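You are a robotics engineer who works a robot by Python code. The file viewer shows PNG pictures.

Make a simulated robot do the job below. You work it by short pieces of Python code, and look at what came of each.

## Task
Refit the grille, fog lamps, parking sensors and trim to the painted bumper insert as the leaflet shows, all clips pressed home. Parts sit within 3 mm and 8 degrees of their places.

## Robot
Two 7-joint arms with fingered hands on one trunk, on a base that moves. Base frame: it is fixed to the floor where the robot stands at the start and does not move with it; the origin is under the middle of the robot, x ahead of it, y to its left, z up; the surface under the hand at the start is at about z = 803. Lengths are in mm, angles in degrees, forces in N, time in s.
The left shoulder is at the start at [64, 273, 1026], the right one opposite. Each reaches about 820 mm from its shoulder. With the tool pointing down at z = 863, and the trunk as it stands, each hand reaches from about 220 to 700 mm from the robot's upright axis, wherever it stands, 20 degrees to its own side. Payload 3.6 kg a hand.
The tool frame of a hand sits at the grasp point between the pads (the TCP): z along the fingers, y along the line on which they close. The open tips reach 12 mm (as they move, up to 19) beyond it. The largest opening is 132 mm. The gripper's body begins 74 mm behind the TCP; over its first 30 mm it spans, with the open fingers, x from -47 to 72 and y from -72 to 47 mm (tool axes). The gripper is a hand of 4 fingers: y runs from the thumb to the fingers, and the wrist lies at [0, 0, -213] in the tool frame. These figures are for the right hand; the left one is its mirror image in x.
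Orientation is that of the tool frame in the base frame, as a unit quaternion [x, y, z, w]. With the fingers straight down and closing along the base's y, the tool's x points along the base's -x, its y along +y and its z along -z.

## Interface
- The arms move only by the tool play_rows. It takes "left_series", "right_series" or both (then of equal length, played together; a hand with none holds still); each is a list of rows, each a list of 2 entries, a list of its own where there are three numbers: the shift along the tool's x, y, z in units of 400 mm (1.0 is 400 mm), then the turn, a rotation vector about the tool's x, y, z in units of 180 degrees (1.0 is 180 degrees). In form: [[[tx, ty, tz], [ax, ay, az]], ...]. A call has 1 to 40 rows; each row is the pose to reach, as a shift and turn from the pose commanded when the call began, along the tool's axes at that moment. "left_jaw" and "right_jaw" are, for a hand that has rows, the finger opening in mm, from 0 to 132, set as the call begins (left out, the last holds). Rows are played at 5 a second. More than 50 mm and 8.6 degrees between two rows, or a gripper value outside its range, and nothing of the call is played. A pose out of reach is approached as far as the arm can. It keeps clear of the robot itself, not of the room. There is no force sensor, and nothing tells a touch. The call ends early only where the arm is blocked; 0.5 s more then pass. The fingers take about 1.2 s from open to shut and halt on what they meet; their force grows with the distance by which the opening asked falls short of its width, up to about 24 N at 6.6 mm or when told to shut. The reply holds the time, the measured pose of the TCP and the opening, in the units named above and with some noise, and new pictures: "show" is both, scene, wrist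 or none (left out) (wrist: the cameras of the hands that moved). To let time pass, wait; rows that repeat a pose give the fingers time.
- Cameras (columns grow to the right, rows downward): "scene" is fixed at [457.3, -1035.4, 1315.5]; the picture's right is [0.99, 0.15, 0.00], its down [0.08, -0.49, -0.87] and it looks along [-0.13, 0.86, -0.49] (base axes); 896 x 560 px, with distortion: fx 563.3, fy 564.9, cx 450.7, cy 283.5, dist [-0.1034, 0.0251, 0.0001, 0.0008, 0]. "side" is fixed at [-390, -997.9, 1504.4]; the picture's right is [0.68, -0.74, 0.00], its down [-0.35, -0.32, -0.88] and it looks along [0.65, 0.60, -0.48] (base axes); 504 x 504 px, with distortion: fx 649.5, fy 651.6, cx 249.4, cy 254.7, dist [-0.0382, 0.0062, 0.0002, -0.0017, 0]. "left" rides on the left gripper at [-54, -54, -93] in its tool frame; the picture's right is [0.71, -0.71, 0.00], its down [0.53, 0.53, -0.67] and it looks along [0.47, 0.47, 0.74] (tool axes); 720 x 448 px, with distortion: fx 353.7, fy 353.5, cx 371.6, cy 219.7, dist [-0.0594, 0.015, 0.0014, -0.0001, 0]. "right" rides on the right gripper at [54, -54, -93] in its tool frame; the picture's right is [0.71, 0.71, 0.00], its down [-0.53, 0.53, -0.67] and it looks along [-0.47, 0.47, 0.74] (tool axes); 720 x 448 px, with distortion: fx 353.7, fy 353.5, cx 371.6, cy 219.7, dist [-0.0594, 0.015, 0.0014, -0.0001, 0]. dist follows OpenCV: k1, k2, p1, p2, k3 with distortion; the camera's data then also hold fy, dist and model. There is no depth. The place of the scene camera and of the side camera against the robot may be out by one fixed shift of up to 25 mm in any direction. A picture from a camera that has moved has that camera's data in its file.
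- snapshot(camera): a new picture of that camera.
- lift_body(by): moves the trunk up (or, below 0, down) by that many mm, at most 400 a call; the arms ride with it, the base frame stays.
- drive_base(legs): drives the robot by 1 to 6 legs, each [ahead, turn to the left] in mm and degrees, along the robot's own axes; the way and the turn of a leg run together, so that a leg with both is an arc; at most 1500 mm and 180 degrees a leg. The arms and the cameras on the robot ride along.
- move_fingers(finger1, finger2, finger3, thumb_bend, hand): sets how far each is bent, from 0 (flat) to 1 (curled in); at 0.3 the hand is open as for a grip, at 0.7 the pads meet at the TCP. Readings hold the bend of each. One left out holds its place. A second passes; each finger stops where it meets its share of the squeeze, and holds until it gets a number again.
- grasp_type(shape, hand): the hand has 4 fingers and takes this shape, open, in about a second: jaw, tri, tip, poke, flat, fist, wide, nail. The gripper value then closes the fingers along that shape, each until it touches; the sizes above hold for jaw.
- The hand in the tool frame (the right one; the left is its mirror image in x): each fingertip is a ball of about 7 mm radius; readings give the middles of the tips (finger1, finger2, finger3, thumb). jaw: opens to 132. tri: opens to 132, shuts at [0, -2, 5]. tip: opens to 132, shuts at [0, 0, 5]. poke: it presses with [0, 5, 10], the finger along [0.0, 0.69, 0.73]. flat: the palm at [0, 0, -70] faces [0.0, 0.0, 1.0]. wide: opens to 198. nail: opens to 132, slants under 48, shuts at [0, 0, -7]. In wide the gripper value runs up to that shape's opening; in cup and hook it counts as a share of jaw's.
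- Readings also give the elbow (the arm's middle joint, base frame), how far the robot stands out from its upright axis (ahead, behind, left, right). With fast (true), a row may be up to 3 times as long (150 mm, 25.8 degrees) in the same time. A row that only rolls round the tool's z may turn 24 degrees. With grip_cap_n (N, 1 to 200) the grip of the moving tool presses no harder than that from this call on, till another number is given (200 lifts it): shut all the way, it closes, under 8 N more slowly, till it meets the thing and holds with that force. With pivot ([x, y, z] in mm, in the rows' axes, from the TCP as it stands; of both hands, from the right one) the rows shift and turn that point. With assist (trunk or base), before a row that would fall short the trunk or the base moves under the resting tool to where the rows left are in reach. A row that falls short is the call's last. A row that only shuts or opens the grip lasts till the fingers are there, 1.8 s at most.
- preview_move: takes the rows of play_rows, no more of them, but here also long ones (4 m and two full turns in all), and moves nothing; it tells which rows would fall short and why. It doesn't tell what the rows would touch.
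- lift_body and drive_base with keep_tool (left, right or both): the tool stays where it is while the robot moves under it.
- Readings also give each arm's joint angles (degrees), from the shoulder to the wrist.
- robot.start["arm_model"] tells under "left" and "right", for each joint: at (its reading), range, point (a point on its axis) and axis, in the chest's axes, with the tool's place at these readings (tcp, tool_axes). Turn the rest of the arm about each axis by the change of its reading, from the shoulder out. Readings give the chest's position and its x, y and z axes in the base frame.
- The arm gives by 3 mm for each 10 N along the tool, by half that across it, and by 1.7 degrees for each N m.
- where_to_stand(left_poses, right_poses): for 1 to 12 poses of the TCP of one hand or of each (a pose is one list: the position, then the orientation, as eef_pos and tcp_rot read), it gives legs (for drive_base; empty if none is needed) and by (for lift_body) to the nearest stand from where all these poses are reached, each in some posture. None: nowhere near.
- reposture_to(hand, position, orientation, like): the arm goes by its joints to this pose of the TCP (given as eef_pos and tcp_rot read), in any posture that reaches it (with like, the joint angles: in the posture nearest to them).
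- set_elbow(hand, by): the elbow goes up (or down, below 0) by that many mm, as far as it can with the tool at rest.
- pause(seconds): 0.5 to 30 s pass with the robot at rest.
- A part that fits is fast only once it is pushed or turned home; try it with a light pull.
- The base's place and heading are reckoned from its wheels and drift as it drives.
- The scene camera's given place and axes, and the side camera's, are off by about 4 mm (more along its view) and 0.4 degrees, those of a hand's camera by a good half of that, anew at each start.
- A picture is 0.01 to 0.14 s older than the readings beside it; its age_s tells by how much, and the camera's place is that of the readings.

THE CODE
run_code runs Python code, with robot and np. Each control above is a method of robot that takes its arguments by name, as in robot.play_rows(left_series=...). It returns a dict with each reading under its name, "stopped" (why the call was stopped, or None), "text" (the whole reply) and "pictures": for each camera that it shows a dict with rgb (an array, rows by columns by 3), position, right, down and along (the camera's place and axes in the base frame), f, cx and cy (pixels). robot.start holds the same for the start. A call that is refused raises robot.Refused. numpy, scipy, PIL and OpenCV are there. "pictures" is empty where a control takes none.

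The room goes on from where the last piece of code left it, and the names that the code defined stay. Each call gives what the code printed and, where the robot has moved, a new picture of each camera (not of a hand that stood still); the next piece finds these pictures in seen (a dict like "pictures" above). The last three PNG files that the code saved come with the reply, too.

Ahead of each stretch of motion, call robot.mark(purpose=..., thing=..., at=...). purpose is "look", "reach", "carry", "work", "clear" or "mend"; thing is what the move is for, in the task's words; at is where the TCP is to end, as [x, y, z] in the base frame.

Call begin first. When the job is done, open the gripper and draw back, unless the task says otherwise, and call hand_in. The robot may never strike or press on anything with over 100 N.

Request:
begin()

```text
The code runs in /workdir/runs/start0.
t: 0.0
left_eef_pos: [419.2, 18.5, 1118.6]
left_tcp_rot: [0.001, 1.0, 0.0, 0.0]
left_width: 131.9
left_shape: jaw
left_bend: [0.3, 0.3, 0.3, 0.3]
left_fingertips: [[-73.1, -0.4, 5.1], [0.2, 73.3, 5.2], [73.2, 0.1, 4.8], [0.5, -72.9, 5.1]]
left_joint angles: [127.0, 30.1, -61.7, 66.6, -64.0, 115.2, -15.5]
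left_elbow: [326.0, 254.4, 1197.4]
right_eef_pos: [376.1, -304.5, 1139.0]
right_tcp_rot: [0.0, 1.0, 0.0, -0.001]
right_width: 131.9
right_shape: jaw
right_bend: [0.3, 0.3, 0.3, 0.3]
right_fingertips: [[71.4, -0.3, 5.6], [0.1, 72.2, 4.5], [-72.1, 0.4, 5.8], [-0.5, -72.7, 5.1]]
right_joint angles: [137.9, 79.4, -86.3, 93.8, -50.0, 115.2, 140.6]
right_elbow: [197.5, -484.3, 1215.8]
trunk travel left (down, up): [-275.0, 401.0]
robot x, y, heading: [-0.9, 3.6, -0.1]
stands out: [499.0, 261.0, 343.0, 557.0]
chest position: [24.2, 0.4, 998.2]
chest axes: [[0.9932, 0.0001, -0.116], [-0.0001, 1.0, 0.0], [0.116, 0.0, 0.9932]]
at 0 s; pictures: scene, right, left, side
```

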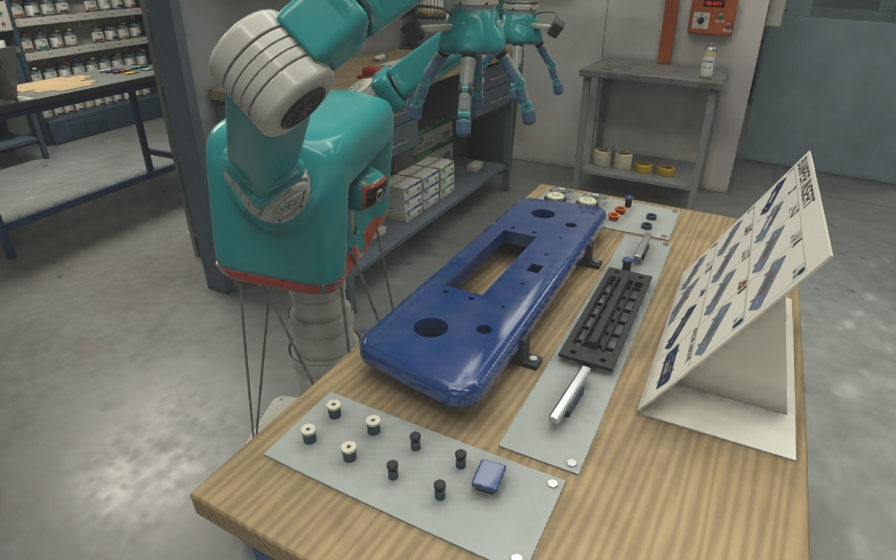

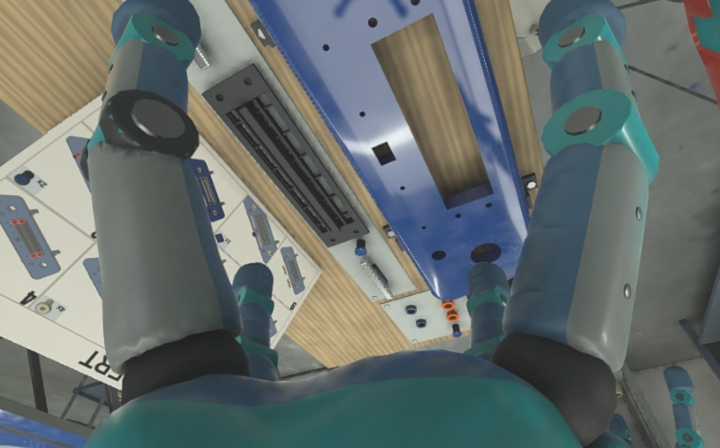

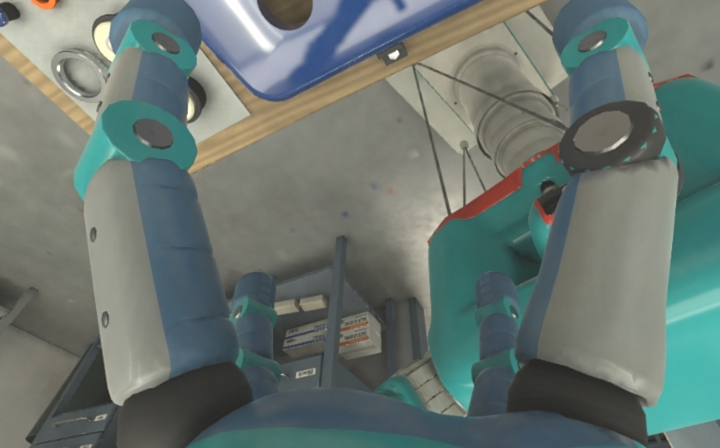

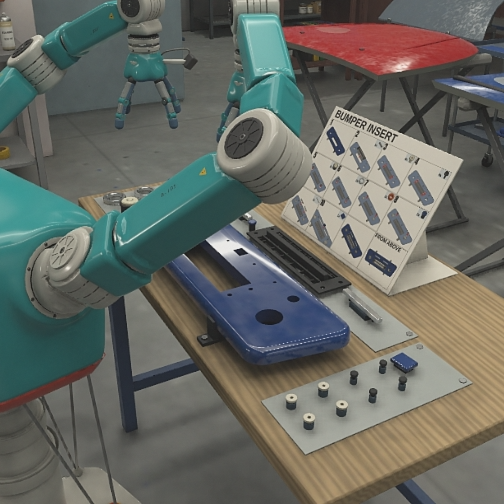

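```python
import numpy as np, cv2, os
from PIL import Image
print(os.getcwd())
S=robot.start
print(S.keys())
for k,v in S['pictures'].items():
    print(k,{a:(b if a!='rgb' else b.shape) for a,b in v.items()})
print(S['arm_model'])
def save(img,name,scale=1,crop=None):
    if crop is not None:
        x0,y0,x1,y1=crop; img=img[y0:y1,x0:x1]
    if scale!=1: img=cv2.resize(img,None,fx=scale,fy=scale,interpolation=cv2.INTER_CUBIC)
    Image.fromarray(img).save(name)
P=S['pictures']
save(P['side']['rgb'],'a.png',5,(270,95,475,305))
save(P['scene']['rgb'],'b.png',3,(500,140,850,480))
save(P['scene']['rgb'],'c.png',3,(250,320,600,560))
```

```text
/workdir/runs/start0
dict_keys(['stopped', 'text', 't', 'left_eef_pos', 'left_tcp_rot', 'left_width', 'left_shape', 'left_bend', 'left_fingertips', 'left_joint angles', 'left_elbow', 'right_eef_pos', 'right_tcp_rot', 'right_width', 'right_shape', 'right_bend', 'right_fingertips', 'right_joint angles', 'right_elbow', 'trunk travel left (down, up)', 'robot x, y, heading', 'stands out', 'chest position', 'chest axes', 'pictures', 'arm_model'])
scene {'position': array([  457.3, -1035.4,  1315.5]), 'right': array([0.9881, 0.1541, 0.    ]), 'down': array([ 0.0759, -0.487 , -0.8701]), 'along': array([-0.134 ,  0.8597, -0.4929]), 'f': 563.3, 'cx': 450.7, 'cy': 283.5, 'fy': 564.9, 'dist': array([-1.034e-01,  2.510e-02,  1.000e-04,  8.000e-04,  0.000e+00]), 'model': 'radial', 'age_s': 0.03, 'rgb': (560, 896, 3)}
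right {'position': array([ 322.3, -357.5, 1232.6]), 'right': array([-0.7081,  0.7061,  0.0018]), 'down': array([0.5263, 0.526 , 0.668 ]), 'along': array([ 0.4708,  0.4739, -0.7442]), 'f': 353.7, 'cx': 371.6, 'cy': 219.7, 'fy': 353.5, 'dist': array([-0.0594,  0.015 ,  0.0014, -0.0001,  0.    ]), 'model': 'radial', 'age_s': 0.048, 'rgb': (448, 720, 3)}
left {'position': array([ 474.1,  -34.6, 1212.6]), 'right': array([-0.7058, -0.7084,  0.0009]), 'down': array([-0.5261,  0.525 ,  0.669 ]), 'along': array([-0.4745,  0.4717, -0.7432]), 'f': 353.7, 'cx': 371.6, 'cy': 219.7, 'fy': 353.5, 'dist': array([-0.0594,  0.015 ,  0.0014, -0.0001,  0.    ]), 'model': 'radial', 'age_s': 0.015, 'rgb': (448, 720, 3)}
side {'position': array([-390. , -997.9, 1504.4]), 'right': array([ 0.677, -0.736,  0.   ]), 'down': array([-0.3508, -0.3227, -0.8791]), 'along': array([ 0.647 ,  0.5952, -0.4766]), 'f': 649.5, 'cx': 249.4, 'cy': 254.7, 'fy': 651.6, 'dist': array([-0.0382,  0.0062,  0.0002, -0.0017,  0.    ]), 'model': 'radial', 'age_s': 0.018, 'rgb': (504, 504, 3)}
{'left': {'at': [127.04, 30.05, -61.74, 66.59, -64.02, 115.21, -15.49], 'range': [[-66.0, 170.0], [-23.0, 147.0], [-147.0, 147.0], [2.0, 144.0], [-164.0, 164.0], [-115.0, 115.0], [-172.0, 172.0]], 'point': [[18.9, 214.6, 1.4], [34.9, 273.1, 32.2], [107.7, 276.8, 90.9], [273.8, 257.2, 234.4], [313.7, 189.1, 290.2], [351.0, 18.4, 378.6], [357.4, 18.3, 324.0]], 'axis': [[0.0003, -0.9554, -0.2955], [-0.603, -0.2359, 0.7621], [-0.7777, -0.0392, -0.6275], [0.6153, -0.252, -0.7469], [-0.1907, 0.8718, -0.4513], [0.9571, 0.2673, 0.1118], [-0.1161, 0.0001, 0.9932]], 'slides': [False, False, False, False, False, False, False], 'tcp': [375.7, 18.3, 167.1], 'tool_axes': [[-0.9932, -0.0001, -0.1161], [-0.0001, 1.0, -0.0001], [0.1161, -0.0001, -0.9932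]]}, 'right': {'at': [137.91, 79.42, -86.27, 93.85, -49.96, 115.23, 140.61], 'range': [[-66.0, 170.0], [-23.0, 147.0], [-147.0, 147.0], [2.0, 144.0], [-164.0, 164.0], [-115.0, 115.0], [-172.0, 172.0]], 'point': [[18.9, -214.5, 1.4], [32.4, -272.2, 34.9], [61.5, -341.8, 90.3], [145.5, -485.1, 235.1], [203.6, -441.0, 298.5], [305.6, -304.1, 394.4], [312.0, -304.1, 339.8]], 'axis': [[-0.0003, -0.9553, 0.2956], [0.7427, -0.1981, -0.6397], [0.3118, -0.7431, 0.5921], [-0.7797, 0.1561, 0.6064], [0.5209, 0.6991, 0.4898], [-0.7676, 0.6346, -0.0894], [0.1157, 0.0, -0.9933]], 'slides': [False, False, False, False, False, False, False], 'tcp': [330.3, -304.1, 183.0], 'tool_axes': [[-0.9933, 0.0, -0.1157], [0.0, 1.0, 0.0], [0.1157, 0.0, -0.9933]]}}
at 0 s; pictures: a.png, b.png, c.png
```

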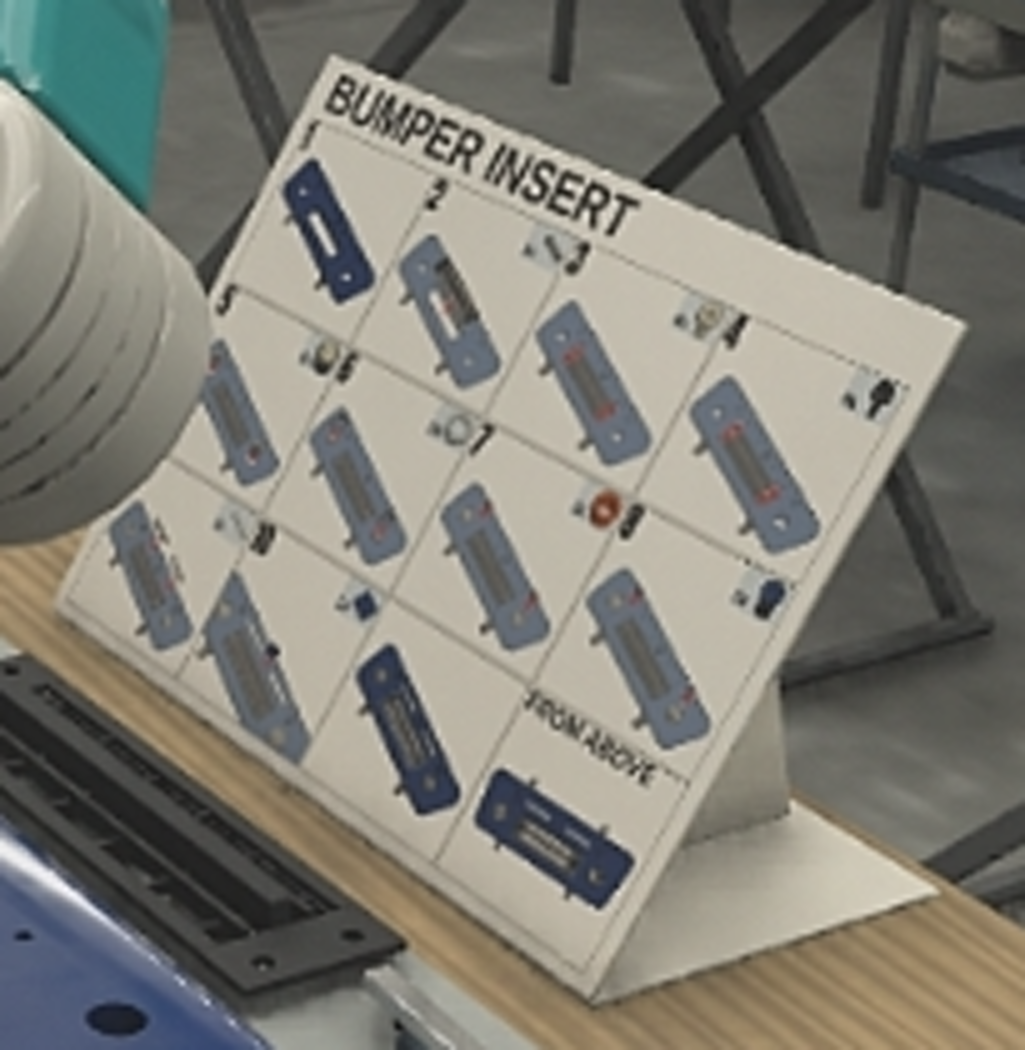

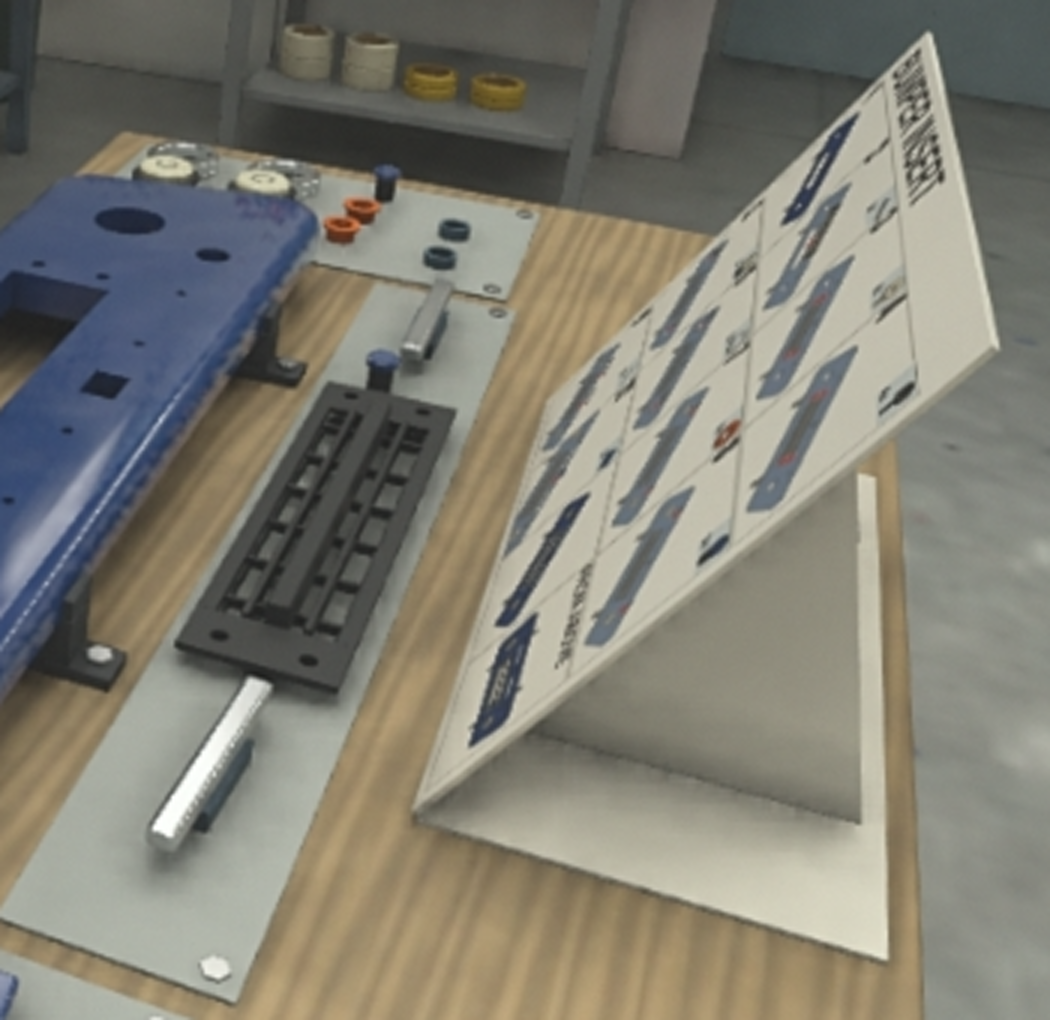

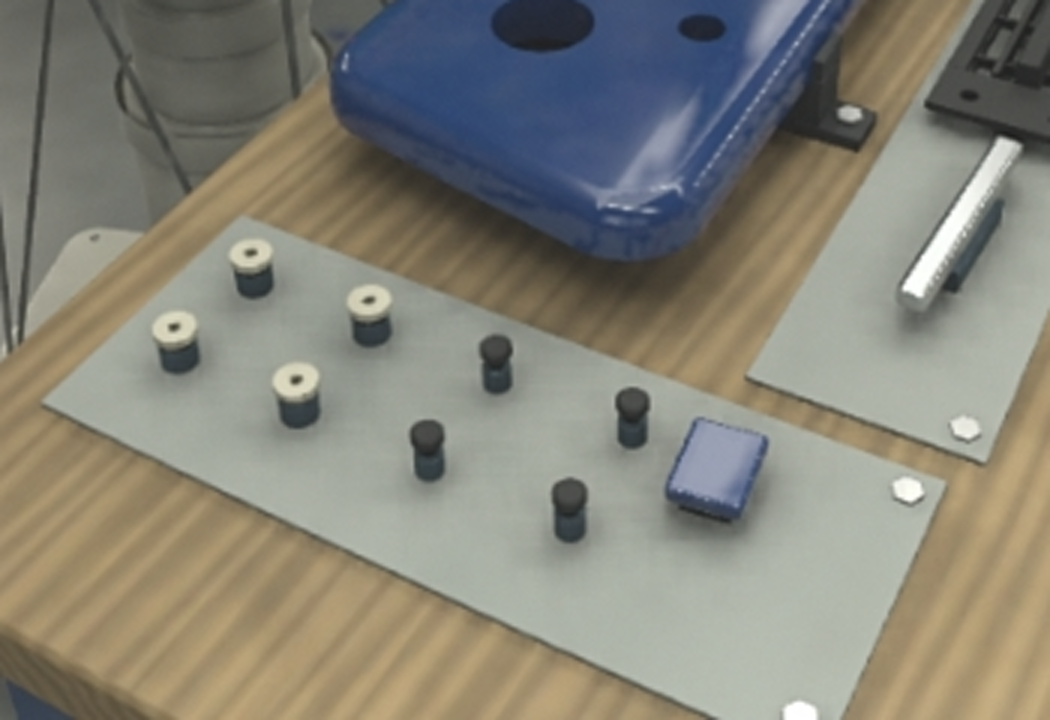

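```python
import time
from scipy.spatial.transform import Rotation as Rot
def snap(cam,n=1):
    ims=[]
    for i in range(n):
        r=robot.snapshot(camera=cam)
        p=r['pictures'][cam]; ims.append(p['rgb'].astype(np.float32))
    p=dict(p); p['rgb']=np.clip(np.mean(ims,0)+.5,0,255).astype(np.uint8); p['r']={k:v for k,v in r.items() if k!='pictures'}
    return p
t0=time.time()
sc0=snap('scene',6); sd0=snap('side',6); r0=snap('right',4); l0=snap('left',4)
print(time.time()-t0, r0['r']['t'])
save(r0['rgb'],'a.png',2)
save(l0['rgb'],'b.png',2)
save(sd0['rgb'],'c.png',3,(60,170,504,504))
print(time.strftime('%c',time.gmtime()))
```

```text
Traceback (most recent call last):
  File "code2", line 13, in <module>
    print(time.time()-t0, r0['r']['t'])
                          ~~~~~~~^^^^^
KeyError: 't'
at 0 s; pictures: none, as the robot has not moved
```

```python
print(r0['r'])
save(r0['rgb'],'a.png',2)
save(l0['rgb'],'b.png',2)
save(sd0['rgb'],'c.png',3,(60,170,504,504))
```

```text
{'stopped': None, 'text': 'taken', 'taken': ''}
at 0 s; pictures: a.png, b.png, c.png
```

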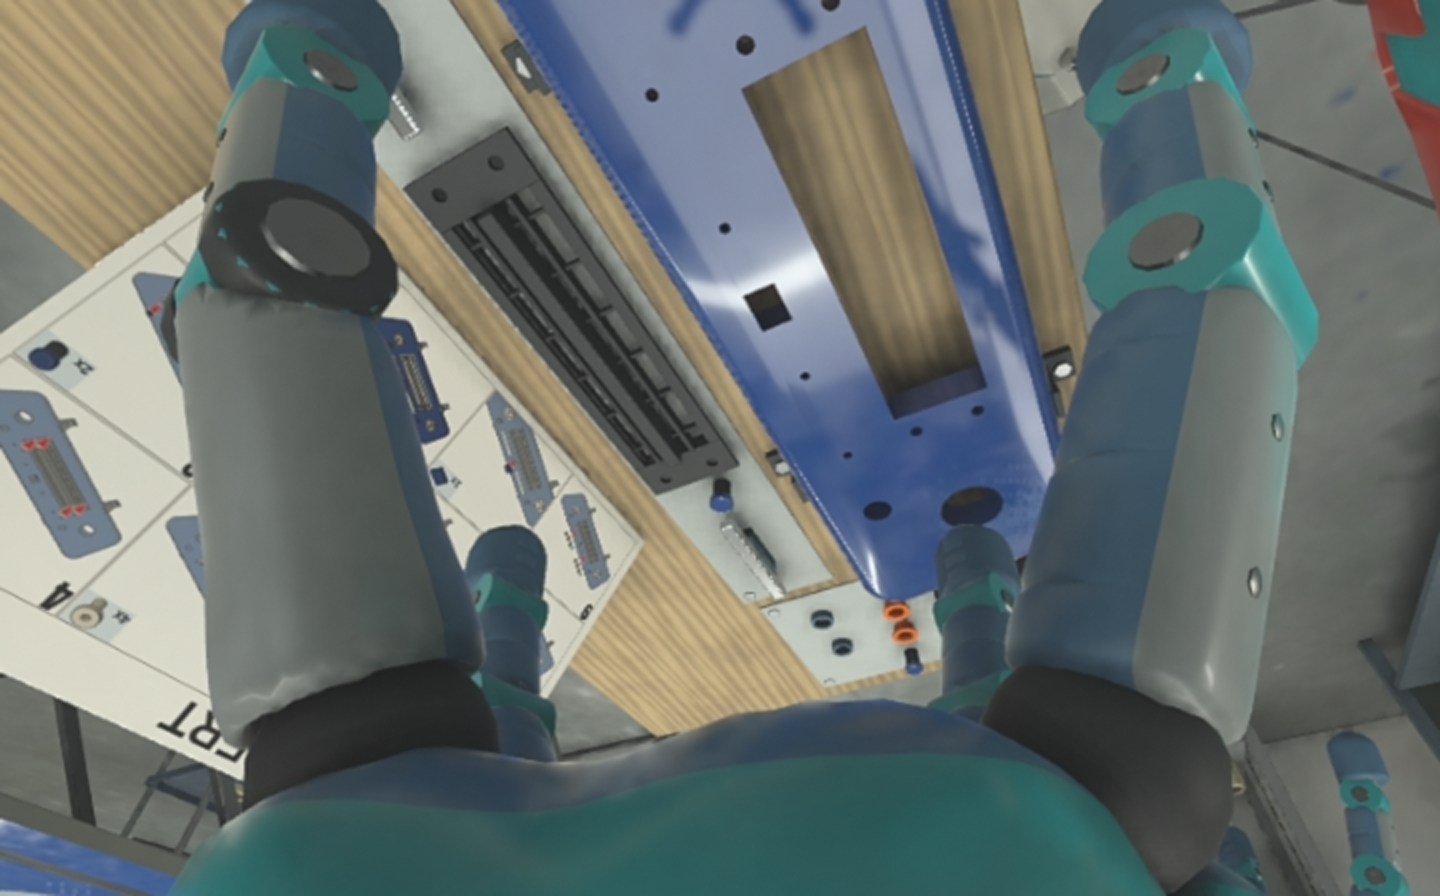

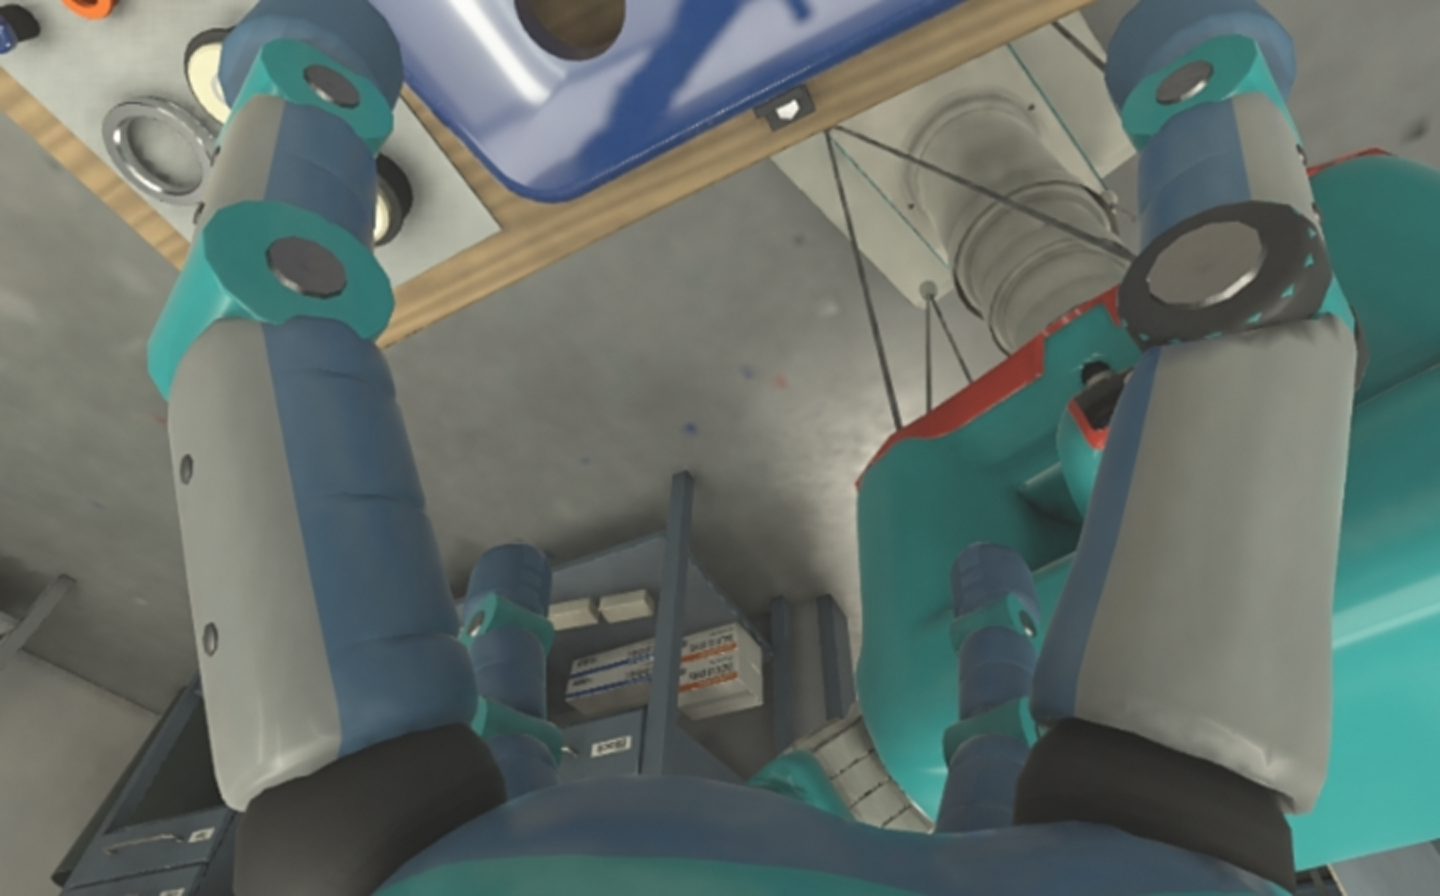

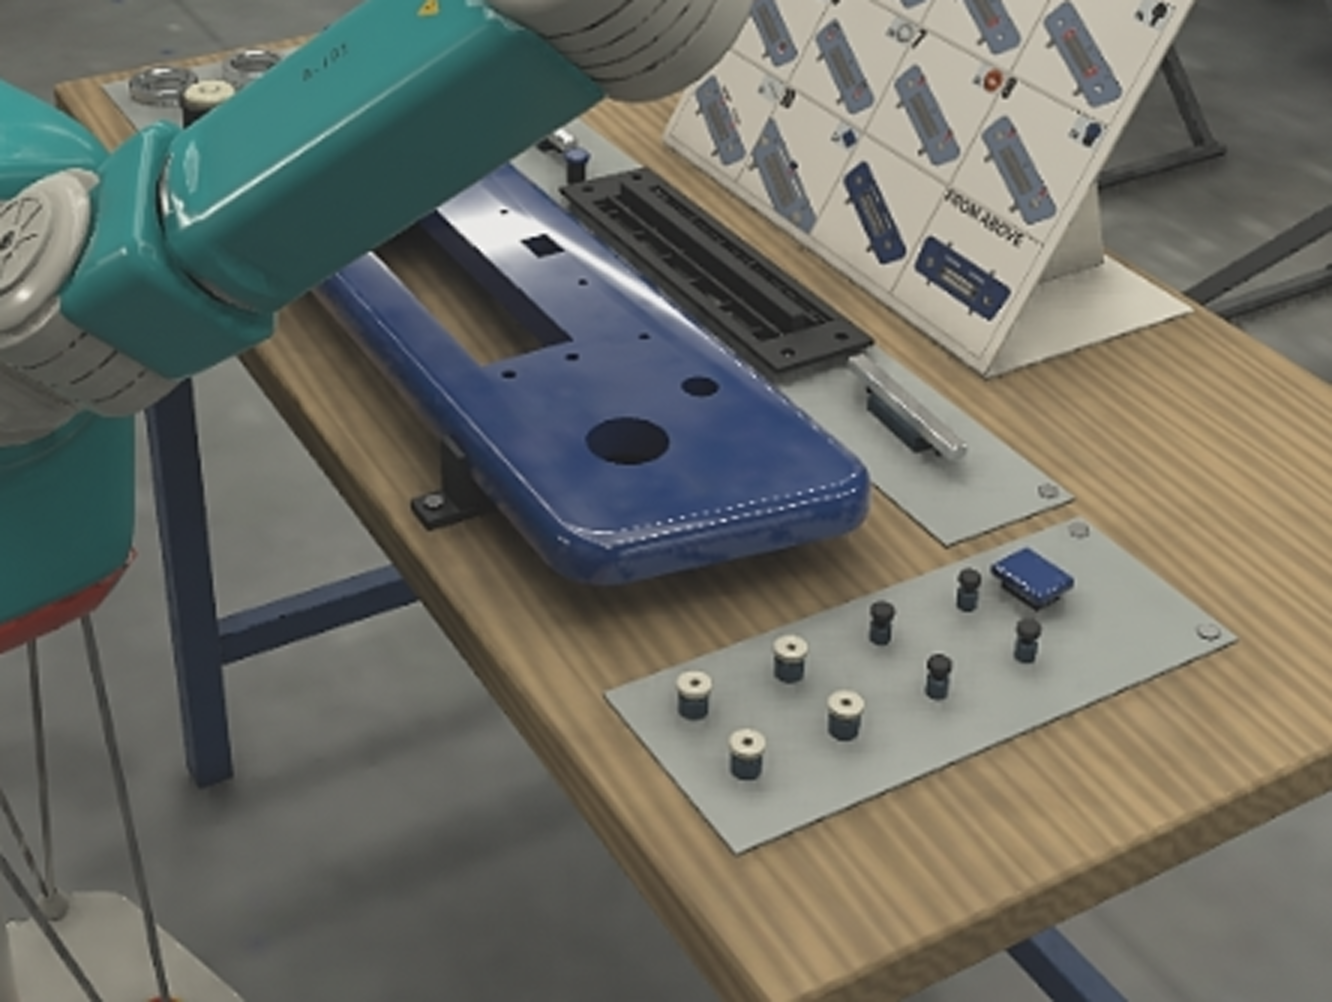

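```python
def camK(p):
    return np.array([[p['f'],0,p['cx']],[0,p.get('fy',p['f']),p['cy']],[0,0,1.]]),np.array(p['dist'],float)
def camR(p):
    R=np.array([p['right'],p['down'],p['along']],float).T
    u,s,vt=np.linalg.svd(R); return u@vt
def ray(p,uv):
    K,d=camK(p)
    x=cv2.undistortPointsIter(np.array(uv,float).reshape(-1,1,2),K,d,None,None,(3,50,1e-9)).reshape(-1,2)
    v=np.c_[x,np.ones(len(x))]@camR(p).T
    v/=np.linalg.norm(v,axis=1)[:,None]
    return v[0] if np.ndim(uv)==1 else v
def proj(p,X):
    K,d=camK(p); X=np.array(X,float); Xc=(X.reshape(-1,3)-p['position'])@camR(p)
    uv=cv2.projectPoints(Xc,np.zeros(3),np.zeros(3),K,d)[0].reshape(-1,2)
    return uv[0] if X.ndim==1 else uv
def onz(p,uv,z):
    v=ray(p,uv); o=np.array(p['position'])
    t=(z-o[2])/v[...,2]
    return o+v*np.asarray(t)[...,None]
def tri(*obs):
    A=np.zeros((3,3));b=np.zeros(3)
    for p,uv in obs:
        v=ray(p,uv);M=np.eye(3)-np.outer(v,v);A+=M;b+=M@p['position']
    X=np.linalg.solve(A,b)
    return X,[np.round(proj(p,X)-uv,1) for p,uv in obs]
np.set_printoptions(precision=1,suppress=True,linewidth=160)
def grid(img,name,crop,scale,step=10,pts=None,gamma=1):
    x0,y0,x1,y1=crop
    im=img[y0:y1,x0:x1]
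    if gamma!=1: im=(255*(im/255.)**gamma).astype(np.uint8)
    im=cv2.resize(im,None,fx=scale,fy=scale,interpolation=cv2.INTER_CUBIC).copy()
    f=lambda x,y:(int(round((x-x0+.5)*scale-.5)),int(round((y-y0+.5)*scale-.5)))
    if step:
        for x in range((x0+step-1)//step*step,x1,step):
            a=f(x,y0); cv2.line(im,(a[0],0),(a[0],8),(255,255,0),1); 
            if x%(2*step)==0 or step*scale>50: cv2.putText(im,str(x),(a[0]-12,20),0,.4,(255,255,0),1)
        for y in range((y0+step-1)//step*step,y1,step):
            a=f(x0,y); cv2.line(im,(0,a[1]),(8,a[1]),(255,255,0),1)
            if y%(2*step)==0 or step*scale>50: cv2.putText(im,str(y),(10,a[1]+4),0,.4,(255,255,0),1)
    if pts is not None:
        for q in np.array(pts).reshape(-1,2):
            cv2.circle(im,f(*q),1,(255,0,0),-1)
    Image.fromarray(im).save(name); return im
# rough matches: scene px, side px (from 3x crop), right px (2x)
sd=lambda x,y:(60+(x+.5)/3-.5,170+(y+.5)/3-.5)
rr=lambda x,y:((x+.5)/2-.5,(y+.5)/2-.5)
sb=lambda x,y:(500+(x+.5)/3-.5,140+(y+.5)/3-.5)
scn=lambda x,y:(250+(x+.5)/3-.5,320+(y+.5)/3-.5)
M={'fogR':[(sc0,scn(541,22)),(sd0,sd(627,440))],
'sensR':[(sc0,scn(701,27)),(sd0,sd(699,386))],
'tow':[(sc0,sb(104,384)),(sd0,sd(542,245)),(r0,rr(767,306))],
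'fogL':[(sc0,sb(129,220)),(r0,rr(971,506))],
'sensL':[(sc0,sb(212,255)),(r0,rr(877,511))],
'trimR2':[(sc0,sb(67,430)),(sd0,sd(583,282)),(r0,rr(725,228))],
'trimR1':[(sc0,sb(8,500)),(sd0,sd(644,336)),(r0,rr(652,95))],
'trimL1':[(sc0,sb(138,343)),(sd0,sd(504,212)),(r0,rr(805,376))],
'trimL2':[(sc0,sb(181,293)),(r0,rr(847,455))],
'rivL_far':[(sc0,sb(103,276)),(r0,rr(916,431))],
'rivL_near':[(sc0,sb(38,264)),(r0,rr(977,411))],
'rivR_far':[(sd0,sd(572,356)),(r0,rr(745,45))],
'rivR_near':[(sd0,sd(509,374)),(r0,rr(830,2))],
'g_Rn':[(sc0,sb(219,636)),(sd0,sd(787,352)),(r0,rr(496,162))],
'g_Rf':[(sc0,sb(309,660)),(sd0,sd(839,336)),(r0,rr(439,195))],
'g_Ln':[(sc0,sb(352,396)),(sd0,sd(587,189)),(r0,rr(712,463))],
'g_Lf':[(sc0,sb(423,411)),(sd0,sd(636,178)),(r0,rr(665,480))],
'b1':[(sc0,scn(251,253)),(sd0,sd(695,683))],
'b2':[(sc0,scn(174,328)),(sd0,sd(747,741))],
'b3':[(sc0,scn(369,300)),(sd0,sd(790,646))],
'b4':[(sc0,scn(296,380)),(sd0,sd(846,702))],
'p1':[(sc0,scn(496,346)),(sd0,sd(882,609))],
'p2':[(sc0,scn(427,432)),(sd0,sd(940,662))],
'p3':[(sc0,scn(632,400)),(sd0,sd(969,577))],
'p4':[(sc0,scn(569,492)),(sd0,sd(1029,626))],
'cover':[(sc0,scn(717,462)),(sd0,sd(1033,570))],
'trayc':[(sc0,scn(43,404)),(sd0,sd(738,853))],
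'trayc2':[(sc0,scn(945,483)),(sd0,sd(1091,518))],
'leafBR':[(sc0,sb(415,812)),(sd0,sd(986,376))],
'leafTR':[(sc0,sb(998,347)),(sd0,(270+968/5,95+325/5))],
'leafTL':[(sc0,sb(928,33)),(sd0,(270+333/5,95+56/5))],
'leafBL':[(sd0,sd(664,140)),(r0,rr(643,541))],
'or1':[(sc0,sb(341,225)),(r0,rr(896,610))],
'or2':[(sc0,sb(362,206)),(r0,rr(905,633))],
's1':[(sc0,sb(382,358)),(r0,rr(722,502)),(sd0,sd(577,155))],
's2':[(sc0,sb(387,172)),(r0,rr(913,667))],
}
for k,o in M.items(): print(k,*tri(*o))
```

```text
fogR [ 326.5 -384.8  870.6] [array([ 0.2, -0.7]), array([0.2, 0.6])]
sensR [ 401.4 -377.4  870. ] [array([ 0.1, -0.4]), array([0.1, 0.3])]
tow [ 465.8 -190.   873.2] [array([-1. ,  0.2]), array([1.7, 0.5]), array([2. , 1.9])]
fogL [476.   34.5 879.6] [array([-1.1,  0.8]), array([-0.7,  1.6])]
sensL [530.7  -7.3 875.9] [array([-1. ,  0.8]), array([-0.6,  1.5])]
trimR2 [ 448.3 -242.3  871.8] [array([-0.6, -0. ]), array([1.2, 0.2]), array([1.5, 1.1])]
trimR1 [ 423.3 -316.2  871.3] [array([-0. , -0.3]), array([0.8, 0.2]), array([1.3, 0.2])]
trimL1 [ 484.4 -135.4  872.6] [array([-1. ,  0.5]), array([1.6, 0.4]), array([1.9, 1.9])]
trimL2 [510.  -67.9 875.4] [array([-1. ,  0.7]), array([-0.6,  1.4])]
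rivL_far [461.6 -54.3 877.6] [array([-0.9,  0.5]), array([-0.6,  1.3])]
rivL_near [421.1 -41.6 878.2] [array([-0.2,  0.1]), array([-0.2,  0.3])]
rivR_far [ 375.2 -299.5  871.5] [array([1.2, 0. ]), array([2.5, 0.2])]
rivR_near [ 335.3 -284.4  869.9] [array([1.6, 0.2]), array([3.2, 0.4])]
g_Rn [ 529.8 -351.7  825.4] [array([-1. , -0.4]), array([0.6, 0.5]), array([0.1, 1.5])]
g_Rf [ 571.6 -365.   825. ] [array([-1.5, -0.1]), array([0.9, 0.5]), array([0.3, 1.9])]
g_Ln [617.4 -94.5 826.8] [array([-1.6,  0.5]), array([1.4, 0.8]), array([0.9, 2.6])]
g_Lf [ 658.3 -108.9  827.1] [array([-1.7,  0.8]), array([1.3, 0.5]), array([0.7, 2.4])]
b1 [ 225.7 -520.4  832. ] [array([ 0.3, -0.8]), array([0.3, 0.7])]
b2 [ 209.4 -567.7  832. ] [array([ 0.5, -1.5]), array([0.6, 1.1])]
b3 [ 282.8 -538.7  831.3] [array([ 0.3, -1. ]), array([0.4, 0.8])]
b4 [ 266.8 -586.6  831.5] [array([ 0.4, -1.3]), array([0.5, 0.9])]
p1 [ 340.1 -557.7  832.6] [array([ 0.3, -0.8]), array([0.3, 0.6])]
p2 [ 323.9 -605.7  833. ] [array([ 0.4, -1.1]), array([0.4, 0.7])]
p3 [ 397.2 -576.8  831.6] [array([ 0.2, -0.8]), array([0.3, 0.5])]
p4 [ 381.2 -624.9  832.7] [array([ 0.4, -1.3]), array([0.4, 0.8])]
cover [ 432.2 -597.6  826.9] [array([ 0.3, -1.2]), array([0.4, 0.7])]
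trayc [ 163.1 -599.7  812.9] [array([ 0.5, -1.3]), array([0.6, 1.1])]
trayc2 [ 517.1 -587.2  814.3] [array([-0.2,  0.7]), array([-0.2, -0.4])]
leafBR [ 615.  -453.3  812.1] [array([-0.1,  0.4]), array([-0.1, -0.3])]
leafTR [ 758.7 -502.3 1073.4] [array([-0.8,  2. ]), array([-0. , -1.1])]
leafTL [ 890.2 -106.8 1074.9] [array([-0.4,  0.9]), array([ 0. , -0.6])]
leafBL [725.1 -77.9 828.5] [array([ 0.1, -0. ]), array([ 0.2, -0. ])]
or1 [635.2 169.1 830. ] [array([-1.4,  1.5]), array([-0.6,  2.2])]
or2 [655.  211.5 829. ] [array([-1.6,  1.7]), array([-0.6,  2.5])]
s1 [636.4 -65.9 839.5] [array([-1.9,  0.7]), array([0.4, 3.2]), array([1.2, 1. ])]
s2 [677.1 253.  842.3] [array([-1.5,  1.8]), array([-0.5,  2.5])]
at 0 s; pictures: none, as the robot has not moved
```

```python
def ortho(p,org,ex,ey,w,h,res):
    # image with x along ex, y along ey, origin top-left
    xs,ys=np.meshgrid(np.arange(int(w/res))*res,np.arange(int(h/res))*res)
    X=np.array(org)+xs[...,None]*np.array(ex)+ys[...,None]*np.array(ey)
    Xc=(X.reshape(-1,3)-p['position'])@camR(p)
    x=Xc[:,0]/Xc[:,2];y=Xc[:,1]/Xc[:,2];r2=x*x+y*y
    k1,k2,p1,p2,_=p['dist']; s=1+k1*r2+k2*r2*r2
    u=p['f']*(x*s+2*p1*x*y+p2*(r2+2*x*x))+p['cx']; v=p['fy']*(y*s+p1*(r2+2*y*y)+2*p2*x*y)+p['cy']
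    bad=(Xc[:,2]<1)|(r2>2.5); u[bad]=-9; v[bad]=-9
    return cv2.remap(p['rgb'],u.reshape(xs.shape).astype(np.float32),v.reshape(xs.shape).astype(np.float32),cv2.INTER_CUBIC)
th=np.radians(-18.5); en=np.array([np.cos(th),np.sin(th),0]); eu=np.array([-np.sin(th),np.cos(th),0]); ez=np.array([0,0,1.])
TL=np.array([890.2,-106.8,1074.9]);TR=np.array([758.7,-502.3,1073.4]);BR=np.array([615,-453.3,812.1])
ex=(TR-TL)/np.linalg.norm(TR-TL); ey=(BR-TR)/np.linalg.norm(BR-TR)
save(ortho(sd0,TL-10*ex-10*ey,ex,ey,440,325,.33),'a.png')
save(np.vstack([ortho(c,800*en+600*eu+820*ez,-eu,-en,1200,550,1) for c in (sc0,sd0)]),'b.png')
save(np.vstack([ortho(c,800*en+600*eu+812*ez,-eu,-en,1200,550,1) for c in (r0,l0)]),'c.png')
for nm,o in {'chestFR':[(sc0,(345,283)),(sd0,(104,357))]}.items(): print(nm,*tri(*o))
```

```text
chestFR [ 121.6 -171.7  796.7] [array([-1.1,  3.4]), array([-0.9, -3.6])]
at 0 s; pictures: a.png, b.png, c.png
```

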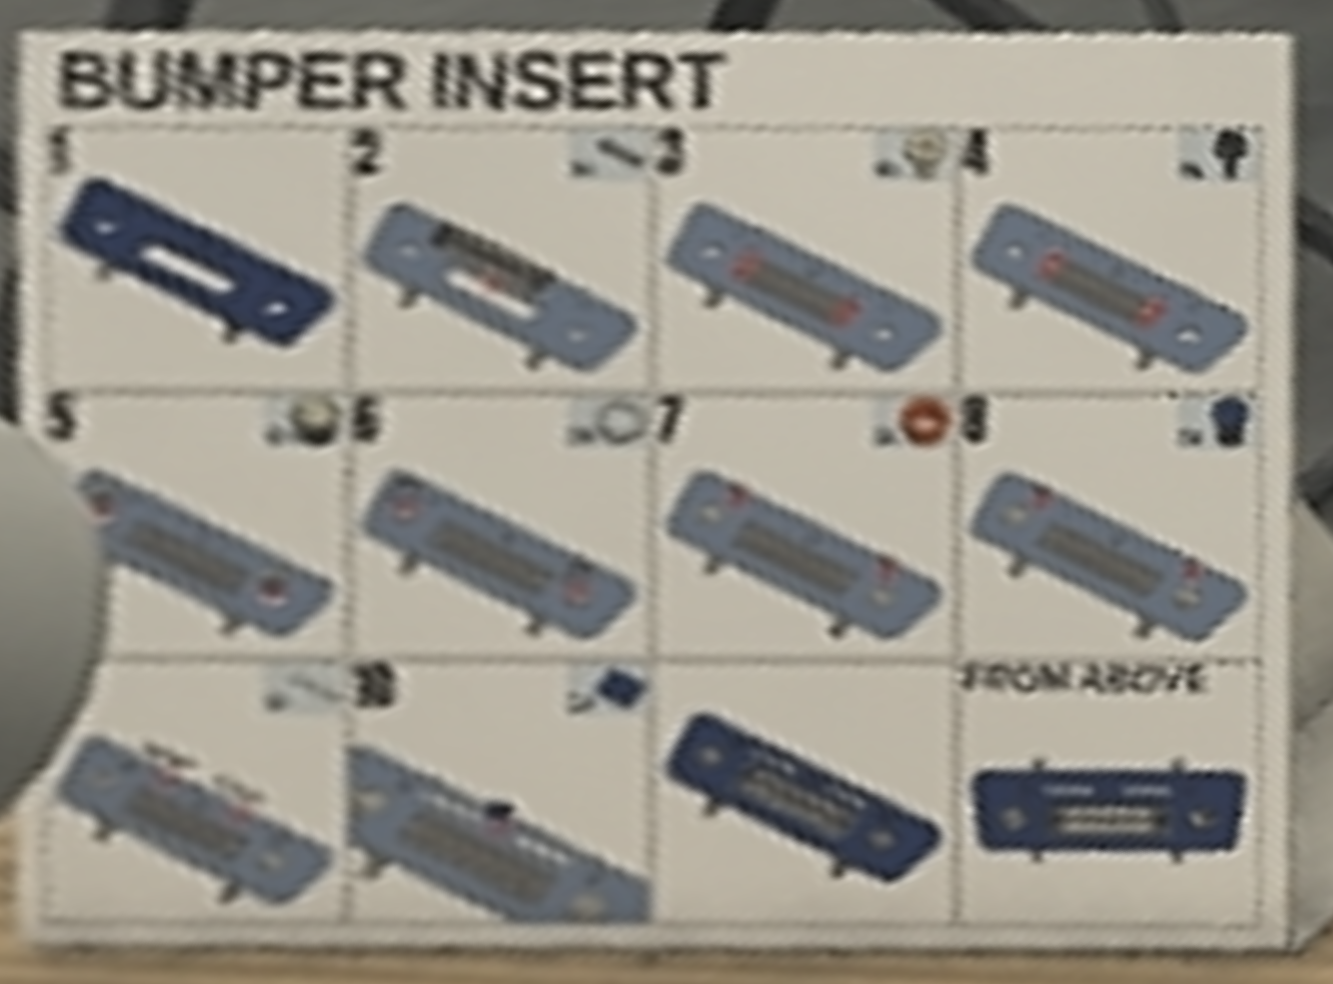

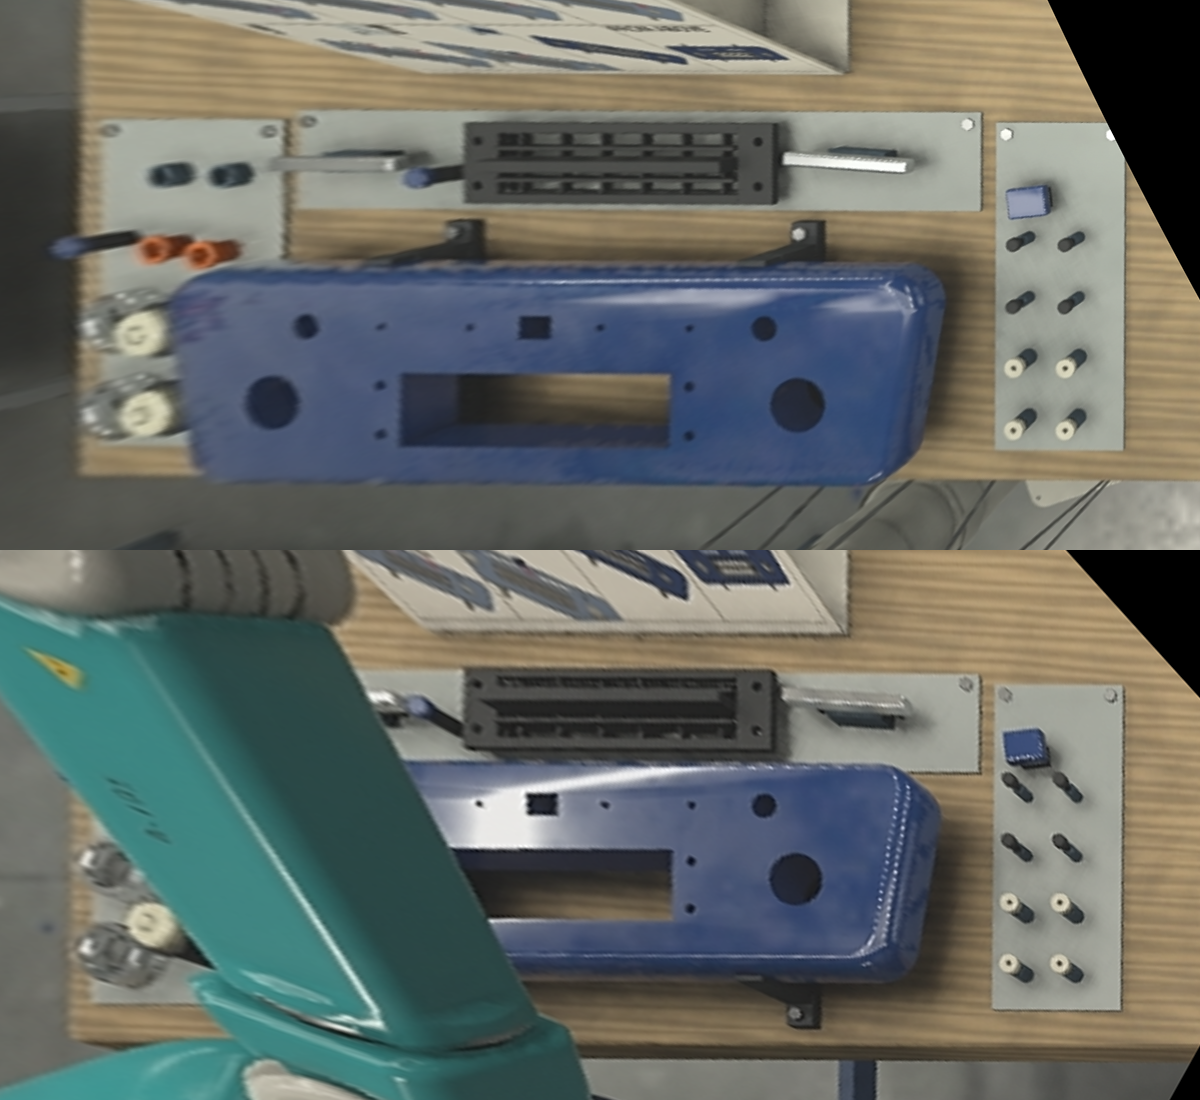

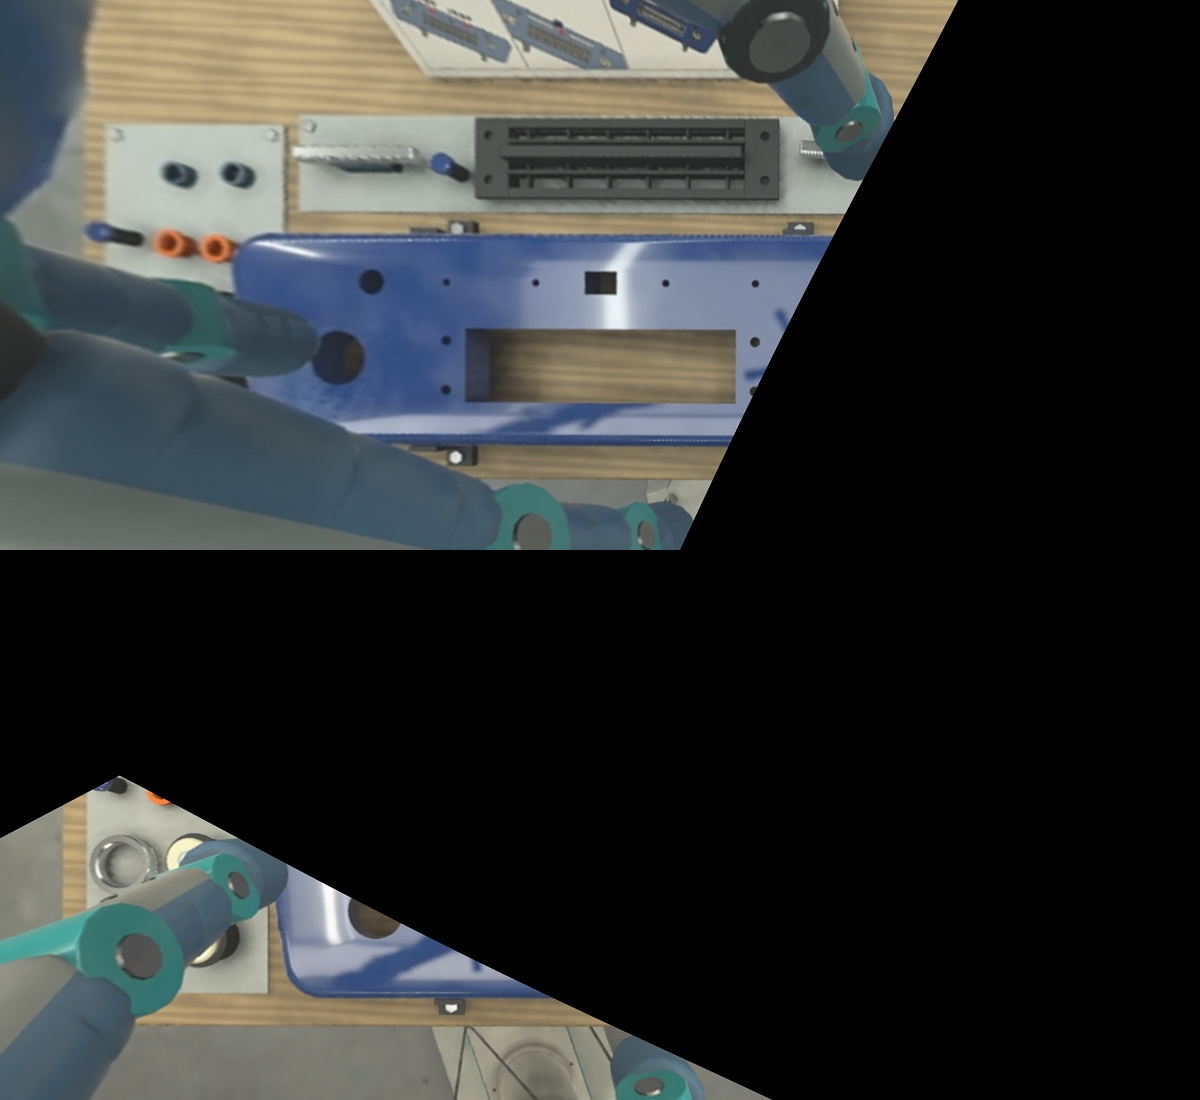

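```python
from scipy.optimize import least_squares
AM=S['arm_model']
def fk(hand,q):
    m=AM[hand]; T=np.eye(4); pts=[]
    for i in range(7):
        a=np.array(m['axis'][i]);a/=np.linalg.norm(a);p=np.array(m['point'][i])
        pts.append(T[:3,:3]@p+T[:3,3])
        R=Rot.from_rotvec(a*np.radians(q[i]-m['at'][i])).as_matrix()
        Ti=np.eye(4);Ti[:3,:3]=R;Ti[:3,3]=p-R@p;T=T@Ti
    return T[:3,:3]@np.array(m['tcp'])+T[:3,3],T[:3,:3]@np.array(m['tool_axes']).T,np.array(pts)
def Rdown(hand,az):
    # tool pointing down, camera looking along base azimuth az (deg)
    base=45 if hand=='right' else 135
    return Rot.from_euler('z',az-base,degrees=True).as_matrix()@np.diag([-1.,1,-1])
def quat(R): return Rot.from_matrix(R).as_quat().tolist()
def T2B(n,u,z): return n*en+u*eu+z*ez
for k in ['fogR','fogL','sensR','sensL','tow','rivR_near','rivL_far','g_Rn','g_Lf','b1','b2','p4','cover','s1','s2','or1','or2']:
    X=tri(*M[k])[0]; print(k,round(X@en),round(X@eu),round(X[2]))
Lp=[(435,-260,880),(500,-233,880),(560,456,835),(385,460,820),(630,200,825),(623,141,835),(435,185,880)]
Rp=[(637,-27,830),(380,-470,825),(600,-428,825),(455,97,880),(620,-240,825),(502,-31,880),(410,-165,880)]
for azl,azr in [(-108,72),(162,162),(-63,27)]:
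    r=robot.where_to_stand(left_poses=[list(T2B(*p))+quat(Rdown('left',azl)) for p in Lp],right_poses=[list(T2B(*p))+quat(Rdown('right',azr)) for p in Rp])
    print(r['text'])
```

```text
fogR 432 -261 871
fogL 440 184 880
sensR 500 -230 870
sensL 506 161 876
tow 502 -32 873
rivR_near 408 -163 870
rivL_far 455 95 878
g_Rn 614 -165 825
g_Lf 659 106 827
b1 379 -422 832
b2 379 -472 832
p4 560 -472 833
cover 599 -430 827
s1 624 139 839
s2 562 455 842
or1 549 362 830
or2 554 408 829
legs: None
by: None
legs: None
by: None
legs: None
by: None
at 0 s; pictures: scene, side
```

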